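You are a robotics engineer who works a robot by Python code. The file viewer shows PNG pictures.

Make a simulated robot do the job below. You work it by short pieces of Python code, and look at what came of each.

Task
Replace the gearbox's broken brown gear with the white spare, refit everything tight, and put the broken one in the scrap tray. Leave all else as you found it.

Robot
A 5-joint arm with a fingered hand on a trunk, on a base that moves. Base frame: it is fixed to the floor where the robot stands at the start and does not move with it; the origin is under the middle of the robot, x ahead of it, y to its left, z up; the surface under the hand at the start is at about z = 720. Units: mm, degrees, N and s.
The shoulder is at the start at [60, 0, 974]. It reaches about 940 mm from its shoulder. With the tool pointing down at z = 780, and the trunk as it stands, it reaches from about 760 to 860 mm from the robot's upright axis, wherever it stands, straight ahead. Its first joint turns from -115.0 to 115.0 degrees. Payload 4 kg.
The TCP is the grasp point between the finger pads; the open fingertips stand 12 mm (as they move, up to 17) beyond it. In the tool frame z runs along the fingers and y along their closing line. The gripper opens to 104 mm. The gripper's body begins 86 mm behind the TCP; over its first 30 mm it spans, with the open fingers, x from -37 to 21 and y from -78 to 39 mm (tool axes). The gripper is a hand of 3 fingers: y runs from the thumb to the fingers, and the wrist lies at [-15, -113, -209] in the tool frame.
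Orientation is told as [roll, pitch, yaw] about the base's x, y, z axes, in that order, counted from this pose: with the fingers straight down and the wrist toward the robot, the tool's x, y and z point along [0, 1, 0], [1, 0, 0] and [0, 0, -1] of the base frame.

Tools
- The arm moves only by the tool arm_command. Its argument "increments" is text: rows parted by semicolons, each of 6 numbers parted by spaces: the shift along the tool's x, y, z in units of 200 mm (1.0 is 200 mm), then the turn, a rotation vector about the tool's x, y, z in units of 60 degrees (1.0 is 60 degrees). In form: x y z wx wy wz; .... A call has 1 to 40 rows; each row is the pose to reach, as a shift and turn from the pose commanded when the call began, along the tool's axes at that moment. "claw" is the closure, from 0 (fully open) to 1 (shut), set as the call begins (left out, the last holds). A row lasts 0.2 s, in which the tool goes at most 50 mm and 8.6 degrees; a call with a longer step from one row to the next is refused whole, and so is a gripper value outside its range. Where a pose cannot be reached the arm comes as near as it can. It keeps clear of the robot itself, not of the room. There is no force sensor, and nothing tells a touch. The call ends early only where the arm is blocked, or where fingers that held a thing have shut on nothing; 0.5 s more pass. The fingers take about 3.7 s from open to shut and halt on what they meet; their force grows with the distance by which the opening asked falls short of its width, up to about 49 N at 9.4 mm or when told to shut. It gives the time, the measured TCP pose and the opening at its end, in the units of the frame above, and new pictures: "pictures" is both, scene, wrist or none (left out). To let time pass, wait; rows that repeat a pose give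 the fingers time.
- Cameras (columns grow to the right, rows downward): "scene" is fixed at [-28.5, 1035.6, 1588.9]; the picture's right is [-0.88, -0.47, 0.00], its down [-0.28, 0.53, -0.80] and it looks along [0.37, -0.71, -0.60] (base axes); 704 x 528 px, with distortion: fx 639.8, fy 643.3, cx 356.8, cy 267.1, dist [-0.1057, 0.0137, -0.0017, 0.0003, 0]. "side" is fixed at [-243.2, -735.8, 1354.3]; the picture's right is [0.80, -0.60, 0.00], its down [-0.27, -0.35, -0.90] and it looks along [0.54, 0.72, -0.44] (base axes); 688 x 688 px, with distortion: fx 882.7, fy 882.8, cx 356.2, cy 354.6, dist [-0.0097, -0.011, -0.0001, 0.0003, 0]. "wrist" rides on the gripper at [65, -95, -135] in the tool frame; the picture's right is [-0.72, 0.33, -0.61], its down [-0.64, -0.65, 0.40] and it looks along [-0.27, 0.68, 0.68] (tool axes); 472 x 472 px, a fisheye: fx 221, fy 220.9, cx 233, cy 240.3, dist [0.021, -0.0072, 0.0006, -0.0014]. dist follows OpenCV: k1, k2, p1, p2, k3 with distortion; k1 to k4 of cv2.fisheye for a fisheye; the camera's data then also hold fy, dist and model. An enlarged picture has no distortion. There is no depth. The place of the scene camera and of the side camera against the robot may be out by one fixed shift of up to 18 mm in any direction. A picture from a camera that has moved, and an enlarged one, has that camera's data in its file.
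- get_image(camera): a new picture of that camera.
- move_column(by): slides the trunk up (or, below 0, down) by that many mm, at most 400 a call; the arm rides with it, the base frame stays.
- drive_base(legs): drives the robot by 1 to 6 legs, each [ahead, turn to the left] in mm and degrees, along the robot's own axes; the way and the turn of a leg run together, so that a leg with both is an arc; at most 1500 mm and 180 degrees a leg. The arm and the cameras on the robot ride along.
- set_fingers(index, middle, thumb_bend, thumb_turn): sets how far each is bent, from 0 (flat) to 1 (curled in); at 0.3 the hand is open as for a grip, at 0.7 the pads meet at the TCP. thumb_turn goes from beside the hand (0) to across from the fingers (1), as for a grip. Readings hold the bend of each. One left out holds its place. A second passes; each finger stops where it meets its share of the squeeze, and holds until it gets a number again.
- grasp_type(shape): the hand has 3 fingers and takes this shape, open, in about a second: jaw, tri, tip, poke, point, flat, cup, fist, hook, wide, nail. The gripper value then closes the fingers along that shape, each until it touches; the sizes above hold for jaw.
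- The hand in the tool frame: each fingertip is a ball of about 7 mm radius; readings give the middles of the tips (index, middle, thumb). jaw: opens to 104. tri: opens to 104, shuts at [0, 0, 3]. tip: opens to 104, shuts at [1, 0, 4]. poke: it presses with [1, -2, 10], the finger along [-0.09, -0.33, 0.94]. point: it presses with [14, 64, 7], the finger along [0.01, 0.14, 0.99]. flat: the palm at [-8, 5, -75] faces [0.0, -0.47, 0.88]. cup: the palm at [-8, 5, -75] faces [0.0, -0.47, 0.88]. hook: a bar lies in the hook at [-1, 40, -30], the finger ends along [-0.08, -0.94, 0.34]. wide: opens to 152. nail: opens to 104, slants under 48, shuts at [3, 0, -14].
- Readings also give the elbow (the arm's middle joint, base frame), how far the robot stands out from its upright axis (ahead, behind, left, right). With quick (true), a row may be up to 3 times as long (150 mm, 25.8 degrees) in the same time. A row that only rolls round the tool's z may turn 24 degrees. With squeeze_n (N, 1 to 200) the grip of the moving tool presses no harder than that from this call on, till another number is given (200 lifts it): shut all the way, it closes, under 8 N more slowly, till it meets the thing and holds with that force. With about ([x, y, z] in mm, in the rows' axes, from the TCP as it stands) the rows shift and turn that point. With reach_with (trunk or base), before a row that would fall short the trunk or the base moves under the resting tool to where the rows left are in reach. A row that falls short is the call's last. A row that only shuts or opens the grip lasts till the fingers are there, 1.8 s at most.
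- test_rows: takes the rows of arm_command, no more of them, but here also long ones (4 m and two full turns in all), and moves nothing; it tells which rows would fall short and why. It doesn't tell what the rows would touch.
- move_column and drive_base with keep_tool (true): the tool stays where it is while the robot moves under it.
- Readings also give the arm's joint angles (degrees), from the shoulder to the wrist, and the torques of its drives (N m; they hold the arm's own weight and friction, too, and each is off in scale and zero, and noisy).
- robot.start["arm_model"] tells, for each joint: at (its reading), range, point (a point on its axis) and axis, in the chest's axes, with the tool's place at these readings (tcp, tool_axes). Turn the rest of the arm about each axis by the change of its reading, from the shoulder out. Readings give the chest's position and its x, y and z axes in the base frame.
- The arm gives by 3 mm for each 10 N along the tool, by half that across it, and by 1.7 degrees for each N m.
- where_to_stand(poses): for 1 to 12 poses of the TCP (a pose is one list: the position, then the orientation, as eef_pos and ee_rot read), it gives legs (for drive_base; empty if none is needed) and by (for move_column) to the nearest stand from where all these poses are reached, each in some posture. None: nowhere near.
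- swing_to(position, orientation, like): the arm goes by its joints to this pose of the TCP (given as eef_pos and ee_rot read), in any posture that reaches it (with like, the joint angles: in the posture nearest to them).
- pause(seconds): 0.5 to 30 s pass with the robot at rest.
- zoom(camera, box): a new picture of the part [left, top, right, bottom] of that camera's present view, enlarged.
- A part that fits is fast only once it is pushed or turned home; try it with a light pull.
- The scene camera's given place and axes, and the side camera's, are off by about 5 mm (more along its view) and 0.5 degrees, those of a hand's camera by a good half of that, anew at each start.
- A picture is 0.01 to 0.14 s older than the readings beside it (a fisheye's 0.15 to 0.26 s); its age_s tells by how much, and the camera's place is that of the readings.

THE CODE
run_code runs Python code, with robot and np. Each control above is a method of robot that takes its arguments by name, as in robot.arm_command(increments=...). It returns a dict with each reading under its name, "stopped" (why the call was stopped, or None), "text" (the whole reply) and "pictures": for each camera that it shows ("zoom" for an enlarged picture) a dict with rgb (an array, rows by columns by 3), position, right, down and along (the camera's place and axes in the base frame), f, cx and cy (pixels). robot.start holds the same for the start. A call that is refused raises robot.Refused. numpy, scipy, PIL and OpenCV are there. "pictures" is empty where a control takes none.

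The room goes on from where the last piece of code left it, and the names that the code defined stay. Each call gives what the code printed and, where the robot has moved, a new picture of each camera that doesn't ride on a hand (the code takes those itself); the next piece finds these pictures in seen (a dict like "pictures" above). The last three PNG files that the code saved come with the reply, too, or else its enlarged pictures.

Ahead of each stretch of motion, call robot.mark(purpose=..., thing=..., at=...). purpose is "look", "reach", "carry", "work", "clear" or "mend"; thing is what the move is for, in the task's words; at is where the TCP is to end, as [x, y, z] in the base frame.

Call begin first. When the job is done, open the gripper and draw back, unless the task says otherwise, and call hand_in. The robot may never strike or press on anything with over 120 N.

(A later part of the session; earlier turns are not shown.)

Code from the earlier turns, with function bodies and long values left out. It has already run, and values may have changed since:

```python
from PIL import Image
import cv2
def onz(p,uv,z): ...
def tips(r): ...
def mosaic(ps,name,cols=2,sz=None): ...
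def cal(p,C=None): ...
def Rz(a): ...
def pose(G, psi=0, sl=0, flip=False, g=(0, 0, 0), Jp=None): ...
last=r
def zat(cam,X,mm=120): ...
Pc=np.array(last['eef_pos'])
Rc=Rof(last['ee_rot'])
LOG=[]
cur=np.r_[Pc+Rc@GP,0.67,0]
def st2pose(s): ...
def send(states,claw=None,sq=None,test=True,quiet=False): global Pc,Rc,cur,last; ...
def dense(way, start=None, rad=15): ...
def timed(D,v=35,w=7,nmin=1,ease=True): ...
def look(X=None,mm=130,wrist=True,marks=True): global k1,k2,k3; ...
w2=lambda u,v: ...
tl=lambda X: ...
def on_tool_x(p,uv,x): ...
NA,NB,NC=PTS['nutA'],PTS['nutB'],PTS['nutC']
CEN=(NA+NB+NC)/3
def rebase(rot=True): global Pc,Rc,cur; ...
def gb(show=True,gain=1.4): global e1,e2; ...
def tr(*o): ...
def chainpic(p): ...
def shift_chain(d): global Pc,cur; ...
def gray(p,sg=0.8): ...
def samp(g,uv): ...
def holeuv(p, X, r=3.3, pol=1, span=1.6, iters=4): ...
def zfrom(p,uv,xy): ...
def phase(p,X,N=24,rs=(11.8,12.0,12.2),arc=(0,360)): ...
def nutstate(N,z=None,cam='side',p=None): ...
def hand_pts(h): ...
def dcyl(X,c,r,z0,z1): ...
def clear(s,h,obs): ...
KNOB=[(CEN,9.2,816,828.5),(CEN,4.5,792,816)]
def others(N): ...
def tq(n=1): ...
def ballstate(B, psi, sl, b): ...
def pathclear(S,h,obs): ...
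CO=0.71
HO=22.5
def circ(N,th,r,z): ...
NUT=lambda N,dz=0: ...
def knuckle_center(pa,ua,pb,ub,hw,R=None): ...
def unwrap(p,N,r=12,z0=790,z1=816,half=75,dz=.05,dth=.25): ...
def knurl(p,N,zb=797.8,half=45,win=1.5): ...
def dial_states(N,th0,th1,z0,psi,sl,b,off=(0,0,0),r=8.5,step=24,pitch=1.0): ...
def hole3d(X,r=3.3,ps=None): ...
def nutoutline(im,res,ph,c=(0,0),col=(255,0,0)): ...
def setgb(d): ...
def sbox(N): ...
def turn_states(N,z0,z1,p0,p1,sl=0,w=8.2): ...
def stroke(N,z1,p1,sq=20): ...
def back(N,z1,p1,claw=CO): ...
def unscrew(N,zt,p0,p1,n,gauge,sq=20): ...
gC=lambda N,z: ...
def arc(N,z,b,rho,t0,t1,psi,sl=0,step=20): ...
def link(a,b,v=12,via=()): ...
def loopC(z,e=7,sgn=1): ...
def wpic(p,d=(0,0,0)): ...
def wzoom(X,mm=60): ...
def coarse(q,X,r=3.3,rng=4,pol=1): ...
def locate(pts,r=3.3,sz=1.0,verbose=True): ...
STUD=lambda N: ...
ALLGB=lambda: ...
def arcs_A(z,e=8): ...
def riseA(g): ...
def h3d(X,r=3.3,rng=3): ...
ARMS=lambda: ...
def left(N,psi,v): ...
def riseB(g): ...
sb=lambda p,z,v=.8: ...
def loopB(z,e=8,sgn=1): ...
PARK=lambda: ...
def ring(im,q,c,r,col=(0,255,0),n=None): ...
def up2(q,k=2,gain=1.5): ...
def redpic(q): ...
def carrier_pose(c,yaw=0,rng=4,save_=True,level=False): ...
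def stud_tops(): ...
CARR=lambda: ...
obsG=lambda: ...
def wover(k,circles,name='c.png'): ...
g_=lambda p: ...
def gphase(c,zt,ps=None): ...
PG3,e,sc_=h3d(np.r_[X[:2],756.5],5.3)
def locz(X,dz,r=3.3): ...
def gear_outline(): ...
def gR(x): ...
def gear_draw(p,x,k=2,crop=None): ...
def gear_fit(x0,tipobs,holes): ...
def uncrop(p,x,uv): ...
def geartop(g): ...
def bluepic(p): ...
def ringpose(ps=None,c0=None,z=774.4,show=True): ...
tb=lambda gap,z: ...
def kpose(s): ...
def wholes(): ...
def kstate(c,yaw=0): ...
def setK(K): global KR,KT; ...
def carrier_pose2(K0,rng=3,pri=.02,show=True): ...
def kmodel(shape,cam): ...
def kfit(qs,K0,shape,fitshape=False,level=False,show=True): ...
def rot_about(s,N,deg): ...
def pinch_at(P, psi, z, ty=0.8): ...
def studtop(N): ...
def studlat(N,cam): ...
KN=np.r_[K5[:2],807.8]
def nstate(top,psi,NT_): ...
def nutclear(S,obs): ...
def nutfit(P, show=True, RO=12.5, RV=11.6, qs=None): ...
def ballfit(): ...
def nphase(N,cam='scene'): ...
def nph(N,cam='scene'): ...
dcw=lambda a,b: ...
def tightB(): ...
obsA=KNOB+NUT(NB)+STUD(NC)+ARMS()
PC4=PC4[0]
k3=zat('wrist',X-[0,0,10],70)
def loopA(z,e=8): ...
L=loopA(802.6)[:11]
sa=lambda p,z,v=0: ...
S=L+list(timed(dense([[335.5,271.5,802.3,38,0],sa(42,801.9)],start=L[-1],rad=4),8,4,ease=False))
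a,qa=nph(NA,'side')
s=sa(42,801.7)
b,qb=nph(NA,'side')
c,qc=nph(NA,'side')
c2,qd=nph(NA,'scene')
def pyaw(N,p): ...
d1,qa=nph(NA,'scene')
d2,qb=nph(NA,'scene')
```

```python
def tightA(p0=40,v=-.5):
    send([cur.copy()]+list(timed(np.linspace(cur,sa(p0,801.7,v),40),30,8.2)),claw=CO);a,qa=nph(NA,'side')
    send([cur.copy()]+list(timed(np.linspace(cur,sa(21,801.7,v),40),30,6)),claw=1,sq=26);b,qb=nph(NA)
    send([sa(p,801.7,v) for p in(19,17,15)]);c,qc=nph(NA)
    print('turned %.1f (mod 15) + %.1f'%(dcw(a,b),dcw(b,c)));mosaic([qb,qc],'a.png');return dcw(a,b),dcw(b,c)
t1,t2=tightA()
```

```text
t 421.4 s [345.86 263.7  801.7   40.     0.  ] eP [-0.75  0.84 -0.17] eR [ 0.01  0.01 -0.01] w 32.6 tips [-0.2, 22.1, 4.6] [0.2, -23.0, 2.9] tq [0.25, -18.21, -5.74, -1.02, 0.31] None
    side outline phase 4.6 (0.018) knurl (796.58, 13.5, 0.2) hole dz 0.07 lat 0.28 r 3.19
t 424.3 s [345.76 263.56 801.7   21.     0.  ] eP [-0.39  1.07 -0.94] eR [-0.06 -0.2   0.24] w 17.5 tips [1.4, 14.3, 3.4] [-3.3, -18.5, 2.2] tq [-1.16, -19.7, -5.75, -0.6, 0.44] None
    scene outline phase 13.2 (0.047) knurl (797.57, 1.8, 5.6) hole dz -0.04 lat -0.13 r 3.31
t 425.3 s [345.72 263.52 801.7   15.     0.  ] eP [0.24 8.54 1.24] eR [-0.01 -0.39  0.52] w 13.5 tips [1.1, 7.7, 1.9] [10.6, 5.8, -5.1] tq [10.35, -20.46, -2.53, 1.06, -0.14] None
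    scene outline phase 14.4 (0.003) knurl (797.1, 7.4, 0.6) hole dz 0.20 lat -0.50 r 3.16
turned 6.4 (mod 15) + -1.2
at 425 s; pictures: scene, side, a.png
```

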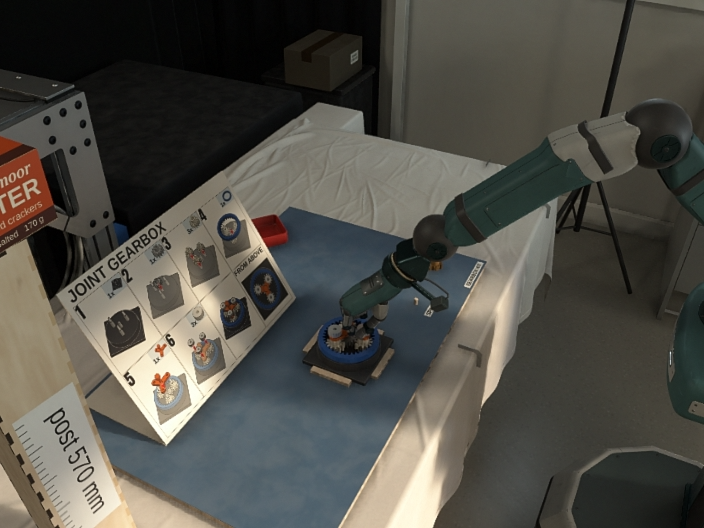

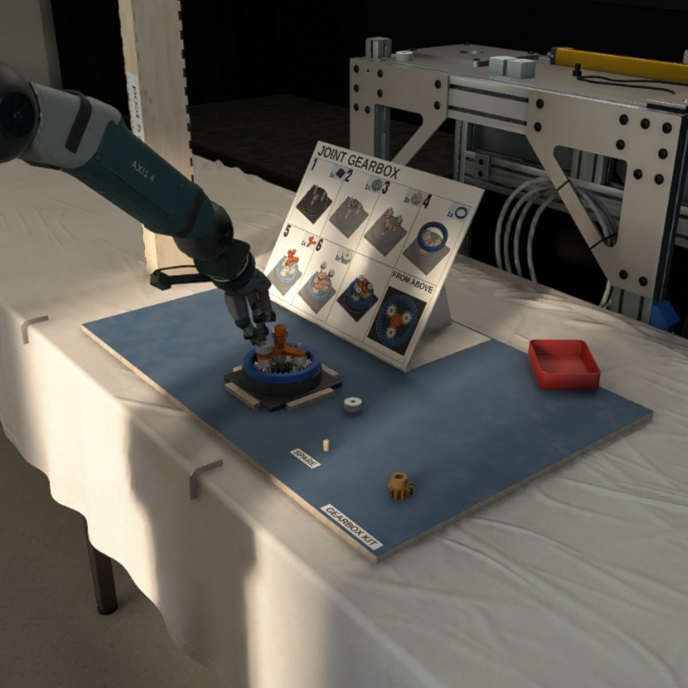

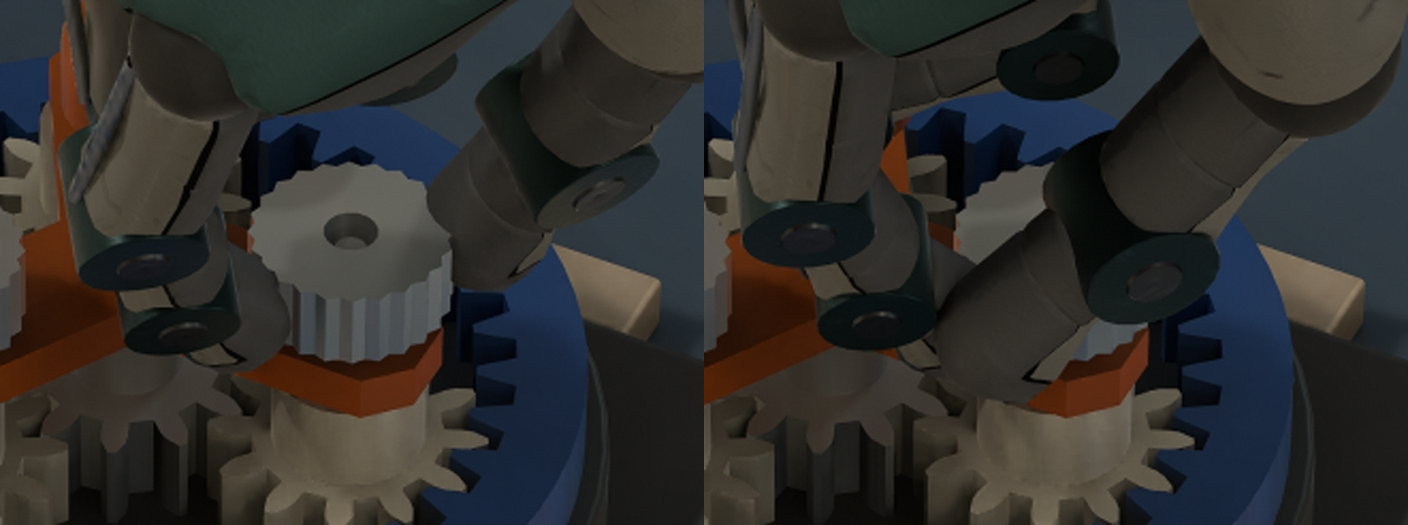

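```python
look(np.r_[NA[:2],803],90)
T=tips(last)[[0,2]];print(T-NA,np.degrees(np.arctan2(T[:,1]-NA[1],T[:,0]-NA[0])),np.hypot(T[:,1]-NA[1],T[:,0]-NA[0]))
print(last['bend'])
```

```text
[[ 5.46 14.36 -3.44]
 [-2.78 21.51  1.44]] [69.18 97.37] [15.37 21.69]
[0.7, 1.0, 0.76, 0.98]
at 425 s; pictures: a.png, b.png, c.png
```

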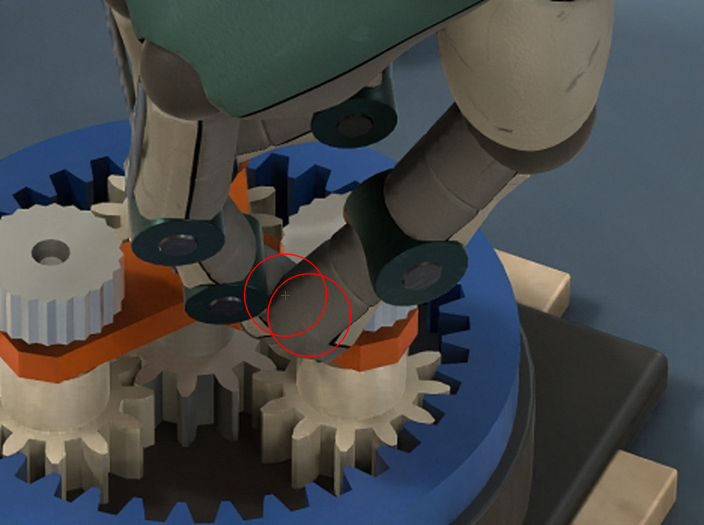

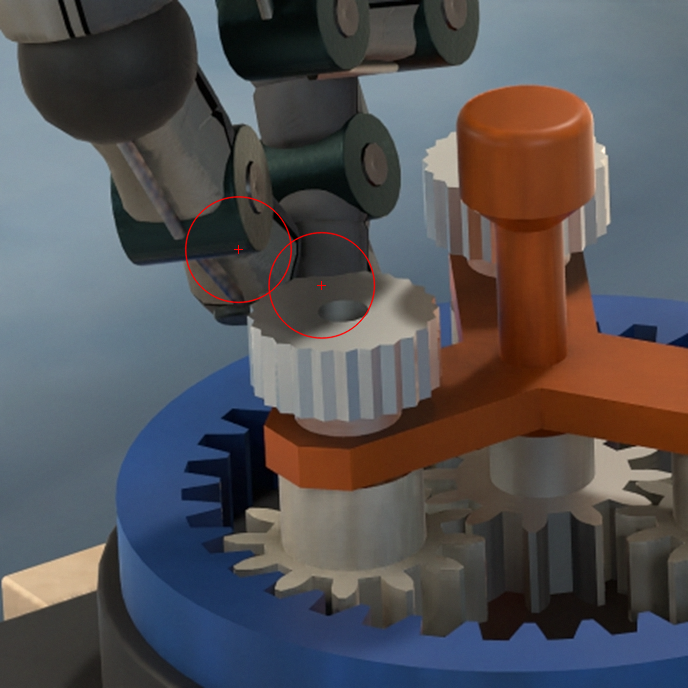

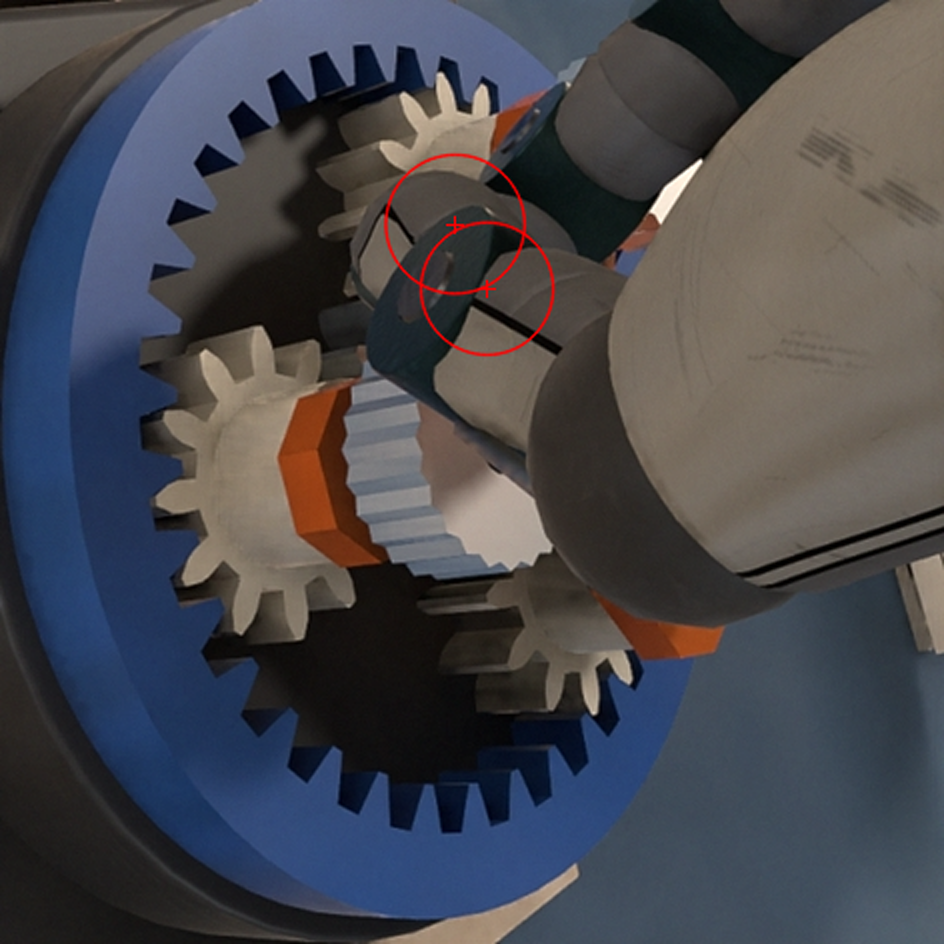

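```python
a,qa=nph(NA,'side')
u=np.array([np.cos(np.radians(112)),np.sin(np.radians(112)),0,0,0])
S=[cur+22*u+[0,0,4,0,0],cur+27*u+[0,0,9,0,0],cur+27*u+[0,0,16,0,0]]
print(pathclear(S,10,obsA+NUT(NA)),pathclear(S,HO,obsA+NUT(NA)))
robot.mark(purpose='mend',thing='thumb nut',at=[float(v) for v in st2pose(S[-1])[0]])
send(S,claw=.69)
b,qb=nph(NA,'side');c,qc=nph(NA);d,qd=nph(NB)
mosaic([qa,qb,qc,qd],'a.png');print(ringpose(show=False))
print(studlat(NC,'side')[:3])
```

```text
side outline phase 14.6 (0.030) knurl (797.61, 11.0, 5.0) hole dz -0.19 lat 0.01 r 3.32
[-0.1  4.8  8.3] [ 5.3  8.5 11.3]
t 426.4 s [335.61 288.55 817.7   15.     0.  ] eP [-0.71  0.34  0.64] eR [-0.05 -0.18  0.38] w 31.9 tips [0.0, 23.1, 4.1] [-0.4, -24.5, 3.7] tq [0.09, -19.47, -5.85, -0.79, 0.33] None
    side outline phase 14.3 (0.031) knurl (797.62, 10.7, 4.0) hole dz -0.03 lat -0.12 r 3.30
    scene outline phase 14.3 (0.044) knurl (797.55, 3.1, 2.4) hole dz -0.04 lat 0.17 r 3.32
    scene outline phase 11.1 (0.027) knurl (797.51, 7.7, 1.7) hole dz -0.14 lat 0.01 r 3.31
ring [[ 0.15  0.25  4.9   8.55]
 [-0.05 -0.25  4.78  7.96]]
[ 0.05 -0.  ]
(array([-0.84,  0.55]), np.float64(0.1505957193599161), np.float64(5.968287266577413))
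at 426 s; pictures: scene, side, a.png
```

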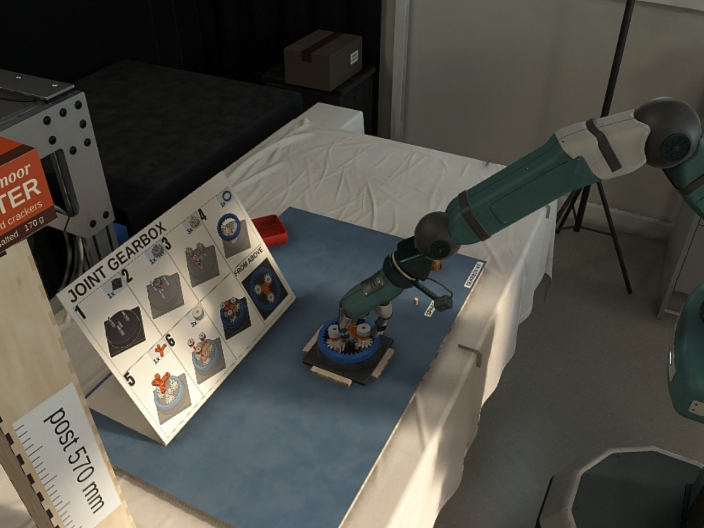

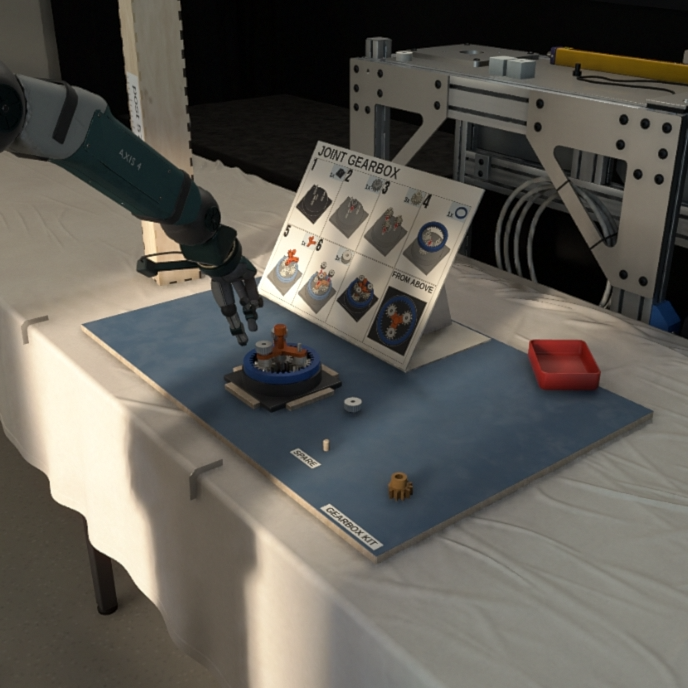

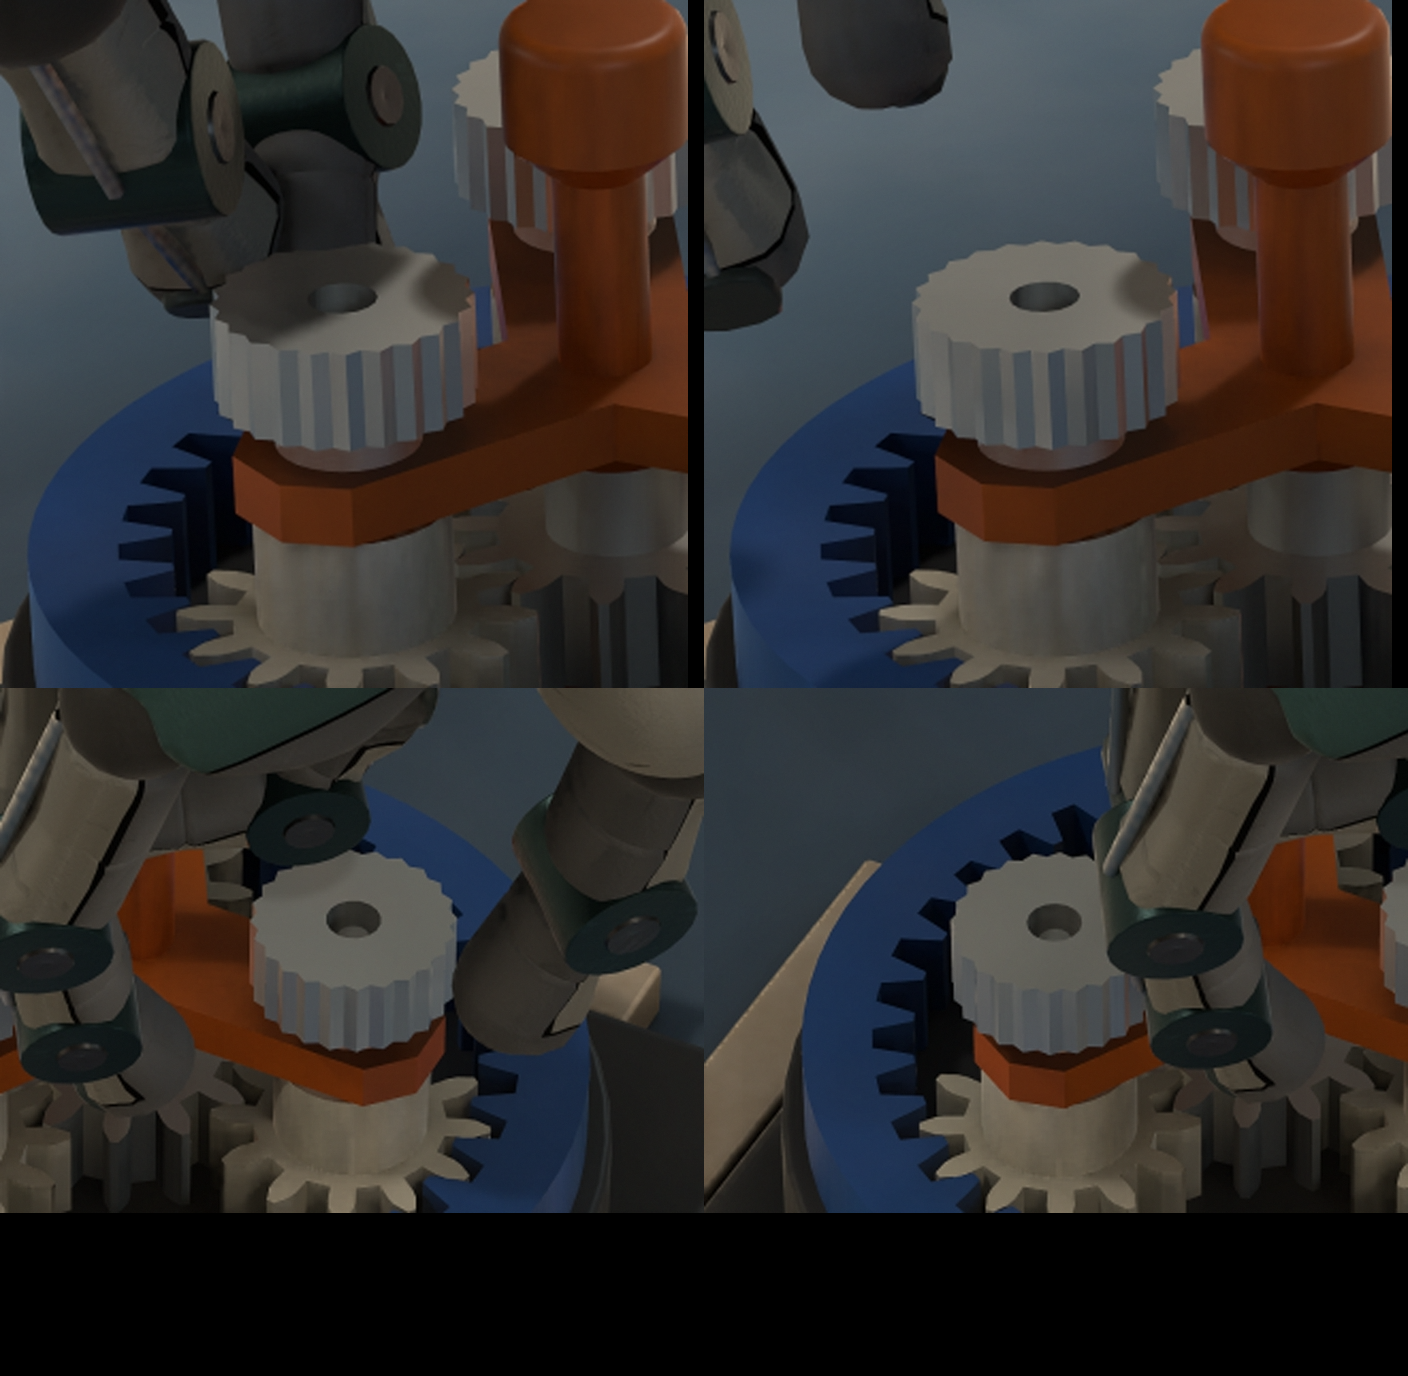

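```python
import glob,os
fs=sorted(glob.glob('**/*_zoom.png',recursive=True),key=lambda f:int(os.path.basename(f).split('_')[0]));print(os.getcwd(),len(fs),fs[-30:])
for i in range(3): print(h3d(NA)[0].round(3).tolist())
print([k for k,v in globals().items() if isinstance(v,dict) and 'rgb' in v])
```

```text
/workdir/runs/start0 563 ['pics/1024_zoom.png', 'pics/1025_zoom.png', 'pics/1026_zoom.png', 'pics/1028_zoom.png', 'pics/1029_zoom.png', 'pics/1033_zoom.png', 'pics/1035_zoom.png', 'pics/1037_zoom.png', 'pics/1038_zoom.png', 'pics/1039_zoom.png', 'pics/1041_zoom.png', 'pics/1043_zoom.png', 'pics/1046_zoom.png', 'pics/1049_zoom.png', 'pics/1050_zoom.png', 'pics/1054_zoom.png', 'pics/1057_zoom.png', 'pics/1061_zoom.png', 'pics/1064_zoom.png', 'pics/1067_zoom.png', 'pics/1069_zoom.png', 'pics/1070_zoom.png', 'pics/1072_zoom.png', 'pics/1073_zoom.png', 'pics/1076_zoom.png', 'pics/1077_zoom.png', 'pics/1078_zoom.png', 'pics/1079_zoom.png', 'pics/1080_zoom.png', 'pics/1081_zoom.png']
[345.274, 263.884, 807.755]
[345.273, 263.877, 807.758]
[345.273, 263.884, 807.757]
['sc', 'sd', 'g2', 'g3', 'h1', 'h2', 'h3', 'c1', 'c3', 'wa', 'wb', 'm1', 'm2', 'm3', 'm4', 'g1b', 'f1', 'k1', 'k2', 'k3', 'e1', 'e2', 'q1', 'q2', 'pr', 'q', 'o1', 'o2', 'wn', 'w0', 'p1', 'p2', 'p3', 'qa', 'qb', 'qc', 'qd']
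at 426 s; pictures: 1086_zoom.png, 1087_zoom.png, 1088_zoom.png
```

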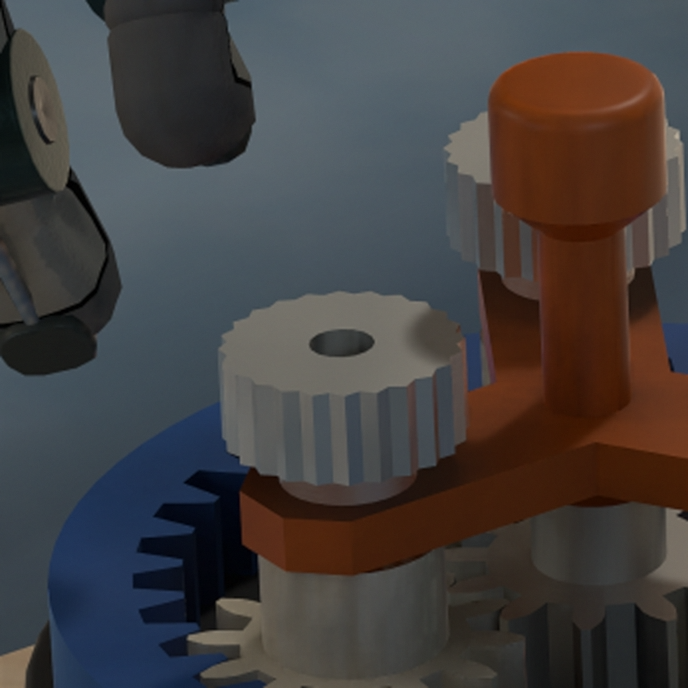

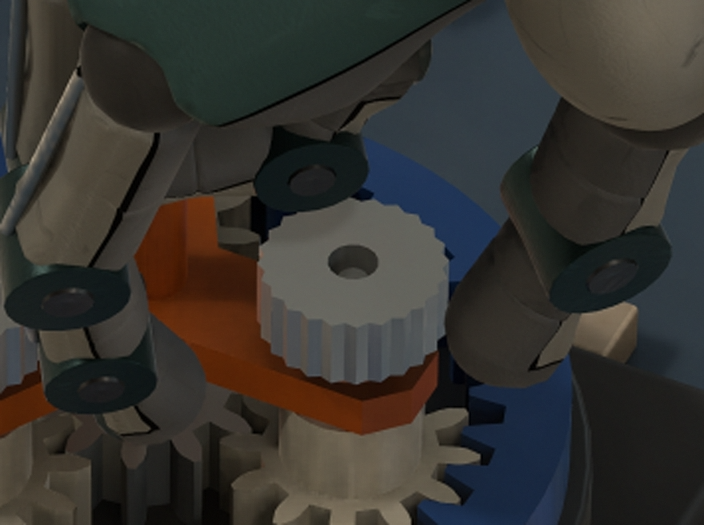

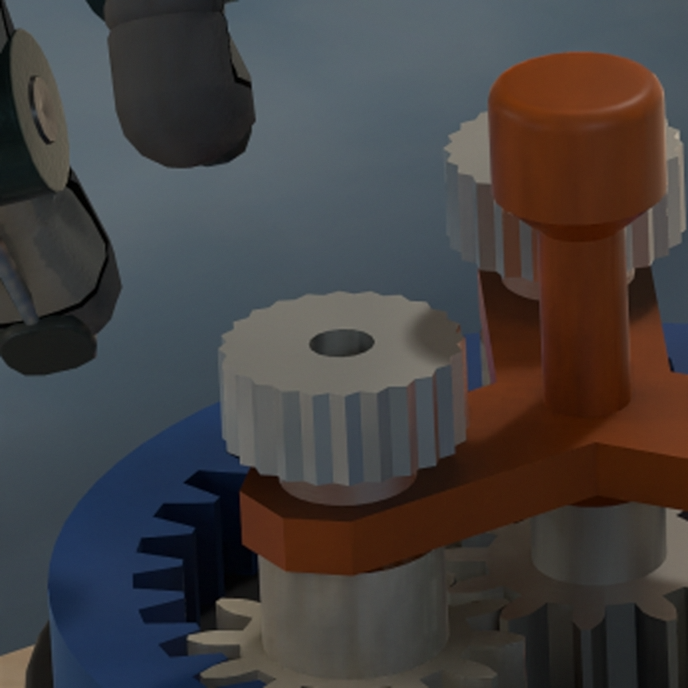

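```python
sP=pinch_at(PC4,0,748,0)
S=list(timed(dense([cur+[0,0,36,-3,0],[sP[0]-15,sP[1]+40,848,2,0],sP+[0,0,35,0,0],sP],rad=30),35,7.5))
obs=KNOB+NUT(NA)+NUT(NB)+STUD(NC)+ALLGB()+PARK()[:1]+[(PG3,17,732,757),(np.array([320.7,73.7]),5,732,750)]
cl=pathclear(S,23.5,obs);print(len(S),cl);assert cl.min()>2
robot.mark(purpose='reach',thing='thumb nut',at=[float(sP[0]),float(sP[1]),746])
send(S+[sP])
d=locate([PC4]);print(locz(PC4,.8))
look(PC4,100)
```

```text
10 [19.8 27.2 16.5 27.7 52.  67.  50.7 24.3  7.8  3.6]
t 428.8 s [410.82 135.21 748.     0.     0.  ] eP [-0.55 -0.05 -0.6 ] eR [-0.2  -0.04  0.41] w 32.1 tips [0.0, 23.1, 4.1] [-0.4, -24.5, 3.7] tq [0.39, -21.72, -5.38, -0.87, 0.29] None
  hole [410.82 135.21 747.48] score 0.27 r 3.26 e 0.02 [-1.04  0.56  0.  ]
hand offset [ 0.88 -0.49  0.21  0.    0.   -0.  ] res 0.44
wrist offset [ 0.42 -0.28  0.8 ] r 3.28 sc 0.27
[ 0.42 -0.28  0.8 ]
at 429 s; pictures: scene, side, a.png, b.png, c.png
```

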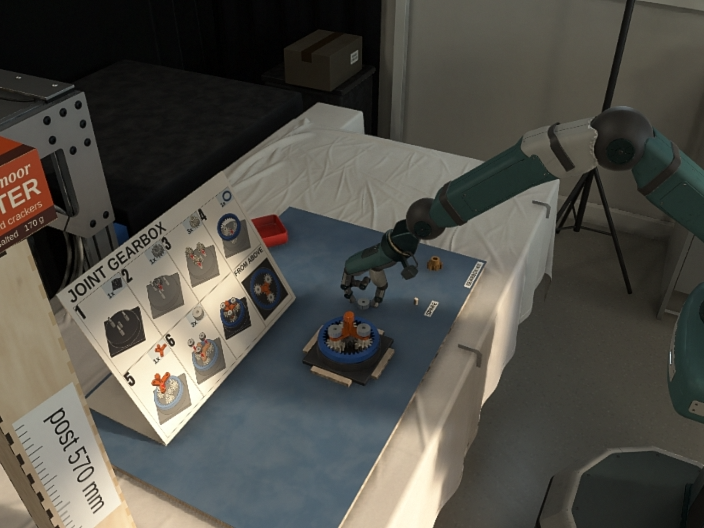

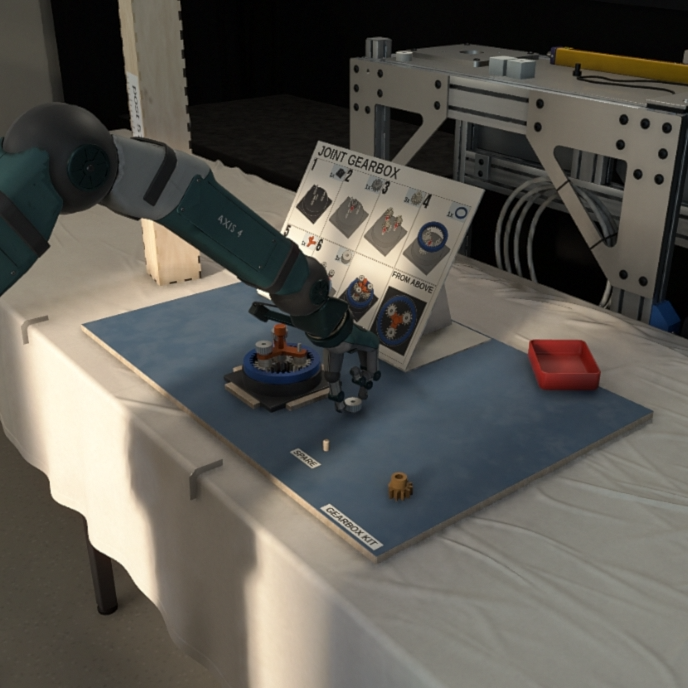

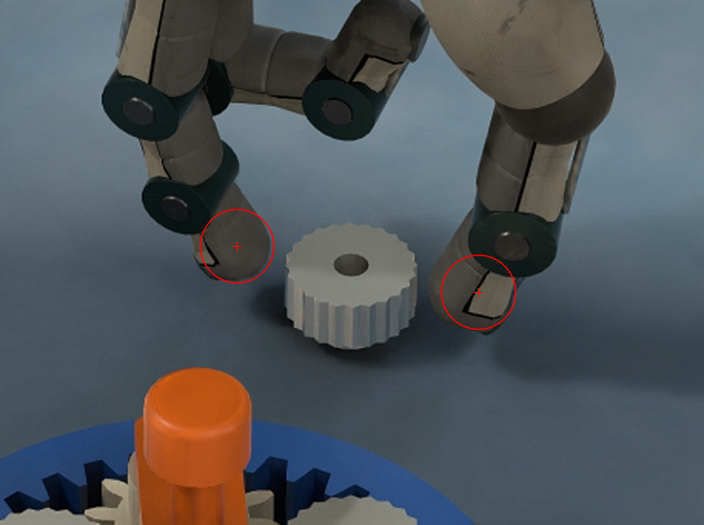

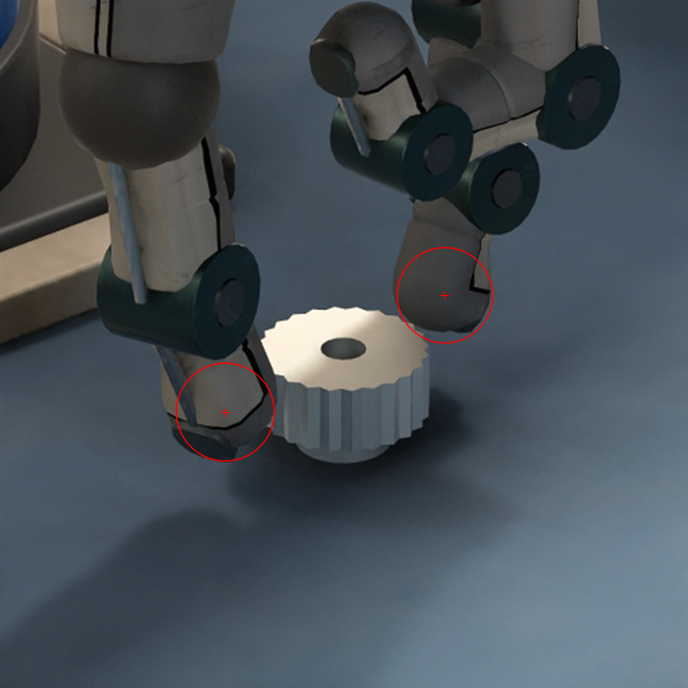

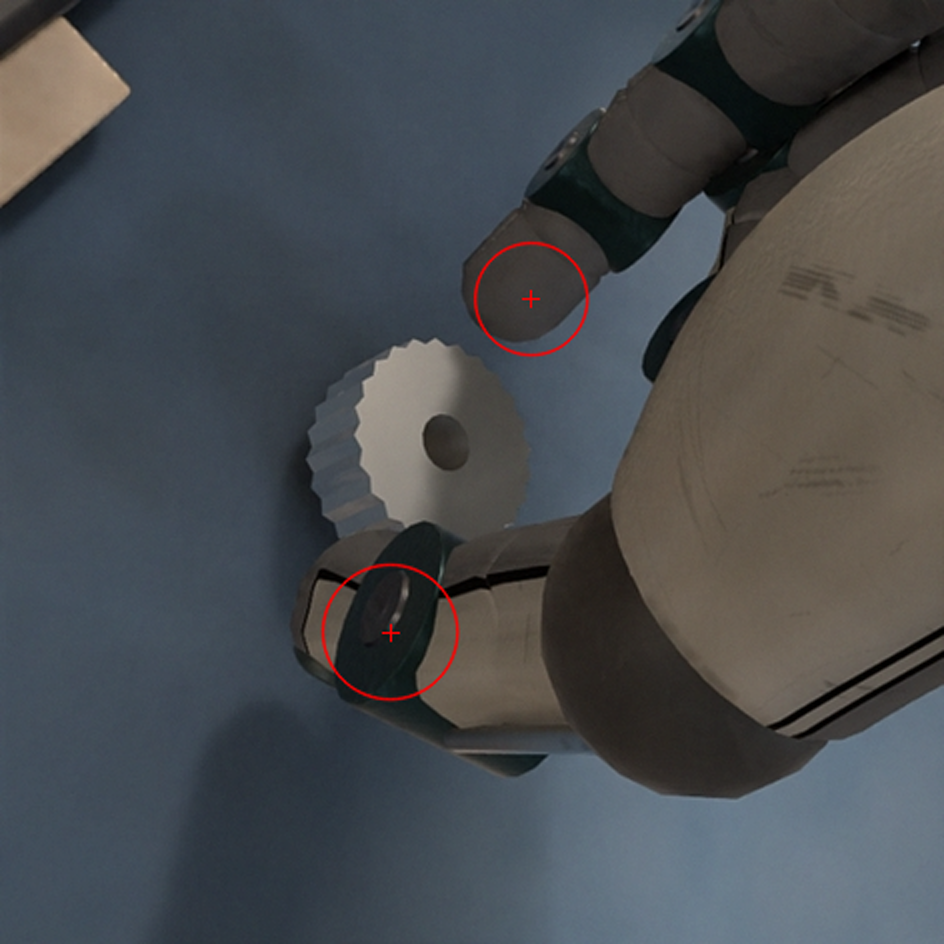

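```python
A_=h3d(NA);print(A_);A_=A_[0]
q=cal(zat('scene',NB,70));B_=onz(q,holeuv(q,NB)[0],NB[2]+A_[2]-NA[2]);print(B_)
ang=np.degrees(np.arctan2(*(B_-A_)[1::-1])-np.arctan2(*(NB-NA)[1::-1]));C_=A_+Rz(ang)@(NC-NA);print('turn',ang,'C',C_-NC,'len',np.linalg.norm(B_-A_),np.linalg.norm(NB-NA))
sl_=studlat(C_,'side');print(sl_[:3])
if abs(sl_[2]-6)<.3: C_[:2]+=sl_[0]*sl_[1]
KN[:2]=(A_+Rz(ang)@(KN-NA))[:2]
NA[:2]=A_[:2];NB[:2]=B_[:2];NC[:2]=C_[:2];CEN[:2]=(NA+NB+NC)[:2]/3;print(NA,NB,NC)
shift_chain([.6,-.35,.5])
sP=pinch_at(PC4,0,742.3,0)
send([(cur+2*sP)/3,sP])
send([sP,sP],claw=1,sq=12)
N1=h3d(PC4);print(N1);xn,Bn=nutfit(N1[0])
assert np.hypot(*xn[:2])<4 and N1[1]<.3 and last['grip_width']>15
NT=Rc.T@(N1[0]-Pc)
obsC=KNOB+NUT(NA)+NUT(NB)+ARMS()
sT=nstate(np.r_[NC[:2],823.3],0,NT);print(sT)
robot.mark(purpose='carry',thing='thumb nut',at=[float(sT[0]),float(sT[1]),809])
S=list(timed(dense([cur+[0,0,65,0,0],sT+[4,-25,22,0,0],sT+[0,0,10,0,0],sT],rad=35),30,7))
print(pathclear(S,17,obsC+ALLGB()),nutclear(S,obsC+ALLGB()))
assert pathclear(S,17,obsC).min()>2 and nutclear(S,obsC+ALLGB()).min()>4
send(S+[sT,sT])
X=np.r_[NC[:2],823]
N2=h3d(X);print(N2);N2=N2[0];xn,Bn=nutfit(N2);print(Bn[:2]-NC[:2])
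k3=zat('wrist',X-[0,0,10],70);Image.fromarray(cv2.resize(k3['rgb'],None,fx=2,fy=2,interpolation=cv2.INTER_CUBIC)).save('c.png')
print(studlat(NC,'side')[:3])
```

```text
(array([345.28, 263.89, 807.75]), 0.0, array([0.27, 3.31, 0.3 , 3.29]))
[389.53 291.03 807.68]
turn 0.09157934588461941 C [-0.09  0.05 -0.05] len 51.907865978041386 51.77557044318869
(array([-0.84,  0.55]), np.float64(0.0447458082276222), np.float64(5.963035975129769))
[345.28 263.89 807.8 ] [389.53 291.03 807.73] [390.97 239.21 807.82]
t 429.5 s [410.82 135.21 742.3    0.     0.  ] eP [-0.25  1.15 -0.7 ] eR [-0.2  -0.04  0.41] w 32.1 tips [0.0, 23.1, 4.1] [-0.4, -24.5, 3.7] tq [-0.14, -21.58, -5.74, -0.85, 0.32] None
t 431.2 s [410.82 135.21 742.3    0.     0.  ] eP [-0.25  1.15 -0.5 ] eR [-0.2  -0.04  0.41] w 20.0 tips [0.1, 15.7, 4.1] [-0.9, -17.7, 2.5] tq [-0.01, -21.13, -5.46, -0.81, 0.34] None
(array([410.5 , 135.08, 747.72]), 0.07, array([0.3 , 3.29, 0.3 , 3.3 ]))
nut tilt [0.53 0.33] phase 12.4 dr 0.09 score 0.650 bottom [410.42 135.22 732.73]
[391.26 239.39 817.88   0.     0.  ]
[68.8 69.5 68.8 62.2 54.  42.8 27.  14.6 13.9] [65.1 65.1 63.3 56.8 47.8 36.6 20.6  9.   8.3]
t 433.6 s [391.26 239.39 817.88   0.     0.  ] eP [-1.14  0.38  1.32] eR [-0.03 -0.22  0.11] w 19.9 tips [0.1, 15.7, 4.1] [-0.9, -17.7, 2.5] tq [-0.18, -21.8, -6.13, -0.89, 0.33] None
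(array([391.21, 239.47, 823.59]), 0.02, array([0.3 , 3.28, 0.27, 3.32]))
nut tilt [ 0.45 -0.11] phase 6.2 dr 0.05 score 0.600 bottom [391.24 239.59 808.6 ]
[0.27 0.38]
(array([-0.84,  0.55]), np.float64(-0.0004346042669054473), np.float64(5.963231279154337))
at 434 s; pictures: scene, side, a.png, b.png, c.png
```

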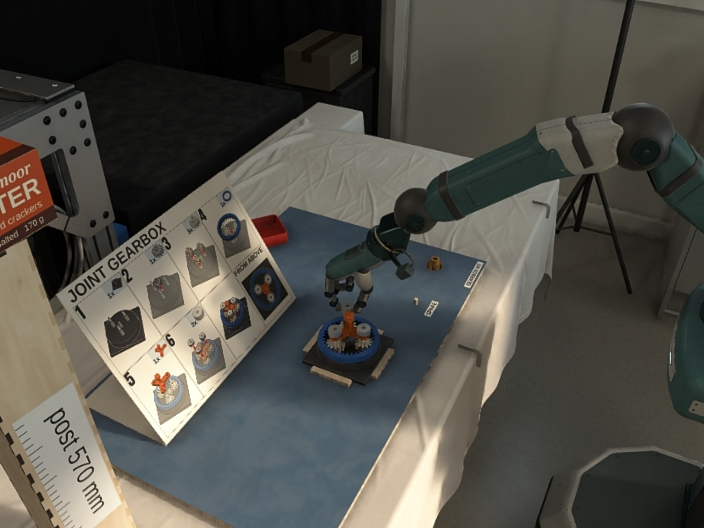

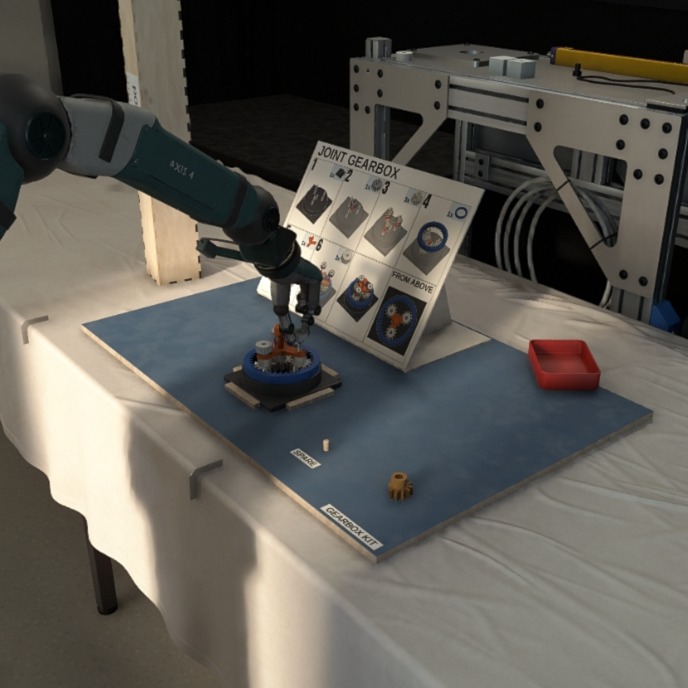

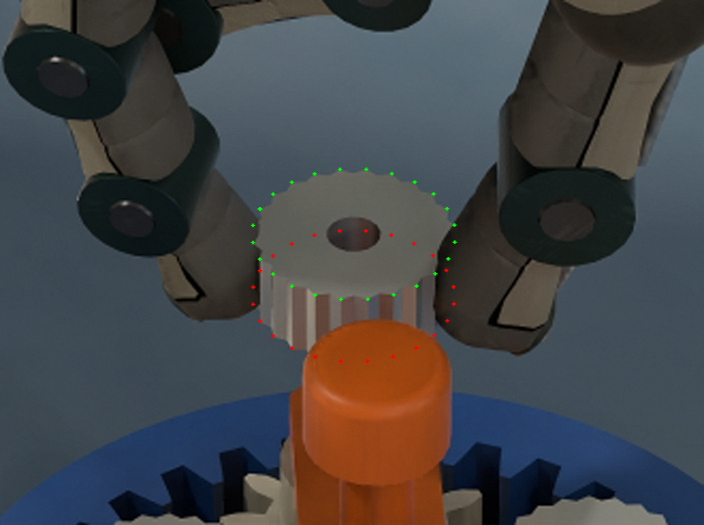

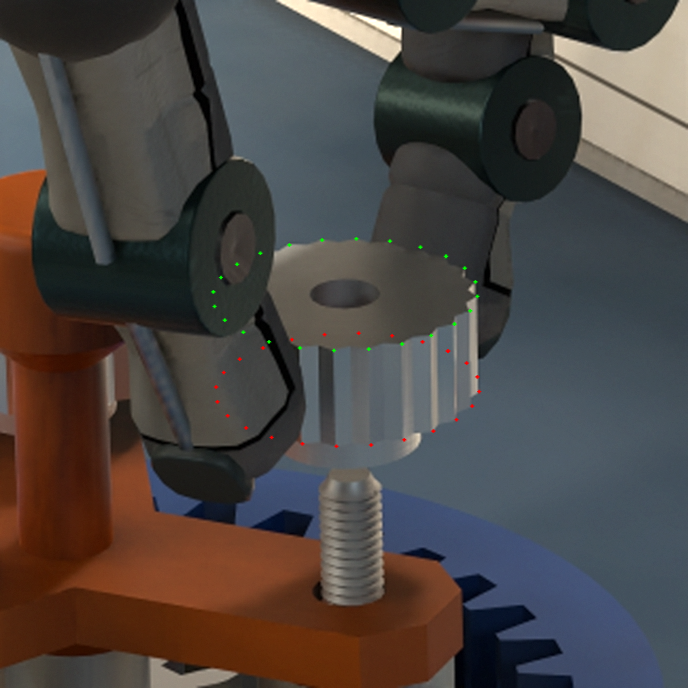

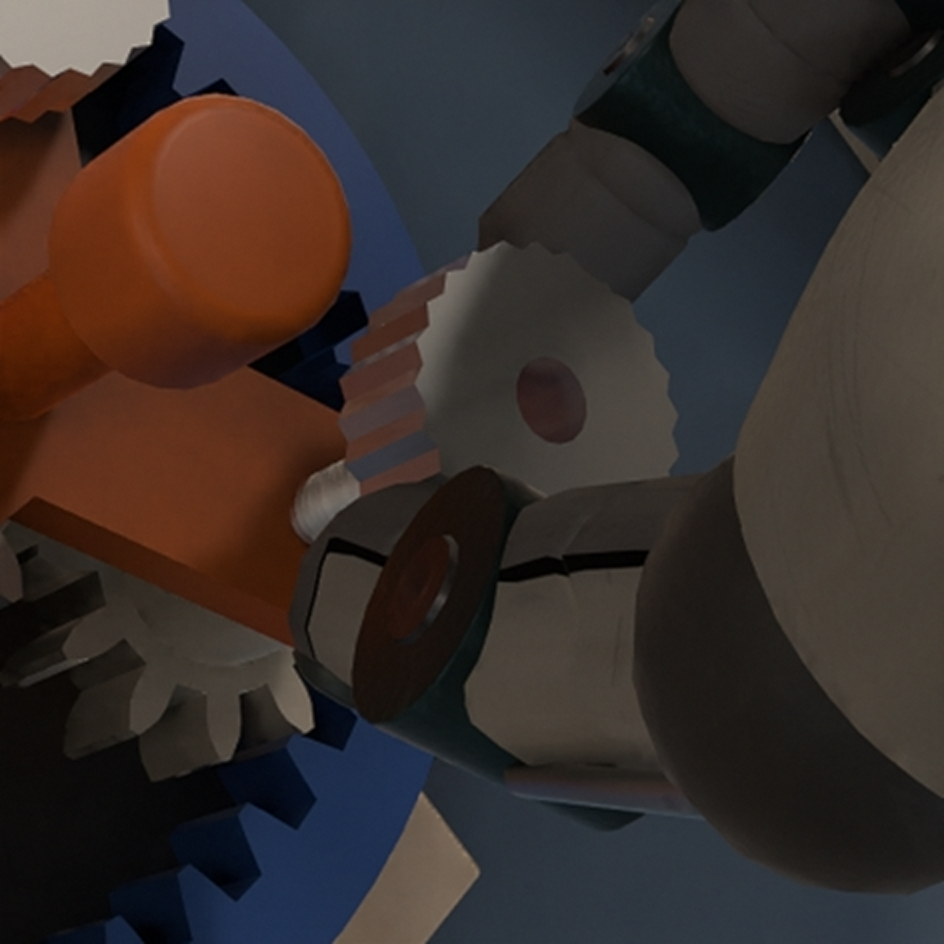

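```python
shift_chain(np.r_[(Bn[:2]+N2[:2])/2-NC[:2],N2[2]-823.3+.2])
t0=last['joint torques'][1]
send([nstate(np.r_[NC[:2],z],0,NT) for z in(821.6,820.2,818.8,817,815)])
assert last['joint torques'][1]-t0<2.5
robot.mark(purpose='work',thing='thumb nut',at=[float(NC[0]),float(NC[1]),809])
send([nstate(np.r_[NC[:2],z],p,NT) for z,p in((813,0),(811.3,0),(810.4,0),(810.2,-2),(810.2,-6),(810.2,-8))])
nph(NC+[0,0,3],'side')
look(np.r_[NC[:2],806],80,marks=False)
print('earlier eP on C',np.mean([np.array(l['r']['eef_pos'])-l['P'] for l in LOG if 105<l['r']['clock']<129],0))
print(locz(NC+[0,0,3.03],0))
for z,gg in((805.3,3),(802.5,0)):
    L=loopC(z,8,-1);print(len(L),pathclear(L,HO,obsC),pathclear(L,HO,NUT(NC,gg)))
print(np.array(L))
```

```text
t 434.9 s [391.26 239.39 809.58   0.     0.  ] eP [-0.34  0.88 -0.78] eR [-0.03 -0.22  0.11] w 19.9 tips [0.1, 15.7, 4.1] [-0.9, -17.7, 2.5] tq [-0.06, -20.84, -6.33, -0.9, 0.26] None
t 436.7 s [391.17 239.91 804.81  -8.     0.  ] eP [ 0.52  0.73 -0.23] eR [-0.12 -0.33  0.28] w 20.0 tips [0.1, 15.7, 4.1] [-1.3, -17.8, 2.6] tq [-0.17, -20.35, -5.39, -0.84, 0.3] None
    side outline phase 1.9 (0.021) knurl (800.67, 5.6, 5.0) hole dz 0.01 lat -0.04 r 3.30
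earlier eP on C [-0.52 -0.5  -1.07]
wrist offset [-1.    0.67  0.  ] r 3.31 sc 0.30
[-1.    0.67  0.  ]
24 [ 8.6  6.7  6.1  6.1  6.1  6.1  6.1  6.1  6.1 10.1 12.5 17.3 12.4  9.9  4.8  4.8  4.7  4.7  4.6  4.6  4.5  5.5  7.6 10.4] [-0.  -4.1 -8.  -8.  -8.  -8.  -8.1 -8.1 -8.2  1.7  5.3 11.1  5.3  2.2 -7.8 -8.  -8.1 -8.3 -8.5 -8.7 -8.9 -5.  -1.   3.1]
24 [ 6.4  4.1  3.3  3.4  3.4  3.4  3.4  3.3  3.3  8.1 10.8 16.  10.8  8.   2.1  2.   2.   1.9  1.9  1.9  1.7  2.9  5.3  8.5] [-0.  -4.1 -8.  -8.  -8.  -8.  -8.1 -8.1 -8.2  1.7  5.3 11.1  5.3  2.2 -7.8 -8.  -8.1 -8.3 -8.5 -8.7 -8.9 -5.  -1.   3.1]
[[384.63 242.1  802.62   8.     0.  ]
 [380.79 240.   802.74   8.     0.  ]
 [376.95 237.89 802.86   8.     0.  ]
 [379.51 236.01 802.86   8.     0.  ]
 [381.34 233.44 802.86   8.     0.  ]
 [382.27 230.42 802.86   8.     0.  ]
 [382.2  227.25 802.86   8.     0.  ]
 [381.14 224.23 802.86   8.     0.  ]
 [379.2  221.65 802.86   8.     0.  ]
 [383.39 212.56 802.86   8.     0.  ]
 [391.9  216.47 802.59   8.     0.  ]
 [400.41 220.37 802.33   8.     0.  ]
 [408.92 224.27 802.07   8.     0.  ]
 [417.43 228.17 801.81   8.     0.  ]
 [413.68 237.91 801.81   8.     0.  ]
 [410.25 237.84 801.81   8.     0.  ]
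 [406.92 238.78 801.81   8.     0.  ]
 [403.97 240.66 801.81   8.     0.  ]
 [401.64 243.31 801.81   8.     0.  ]
 [400.14 246.51 801.81   8.     0.  ]
 [399.6  249.99 801.81   8.     0.  ]
 [395.89 248.07 802.04   8.     0.  ]
 [392.18 246.14 802.27   8.     0.  ]
 [388.47 244.21 802.5    8.     0.  ]]
at 437 s; pictures: scene, side, a.png, b.png, c.png
```

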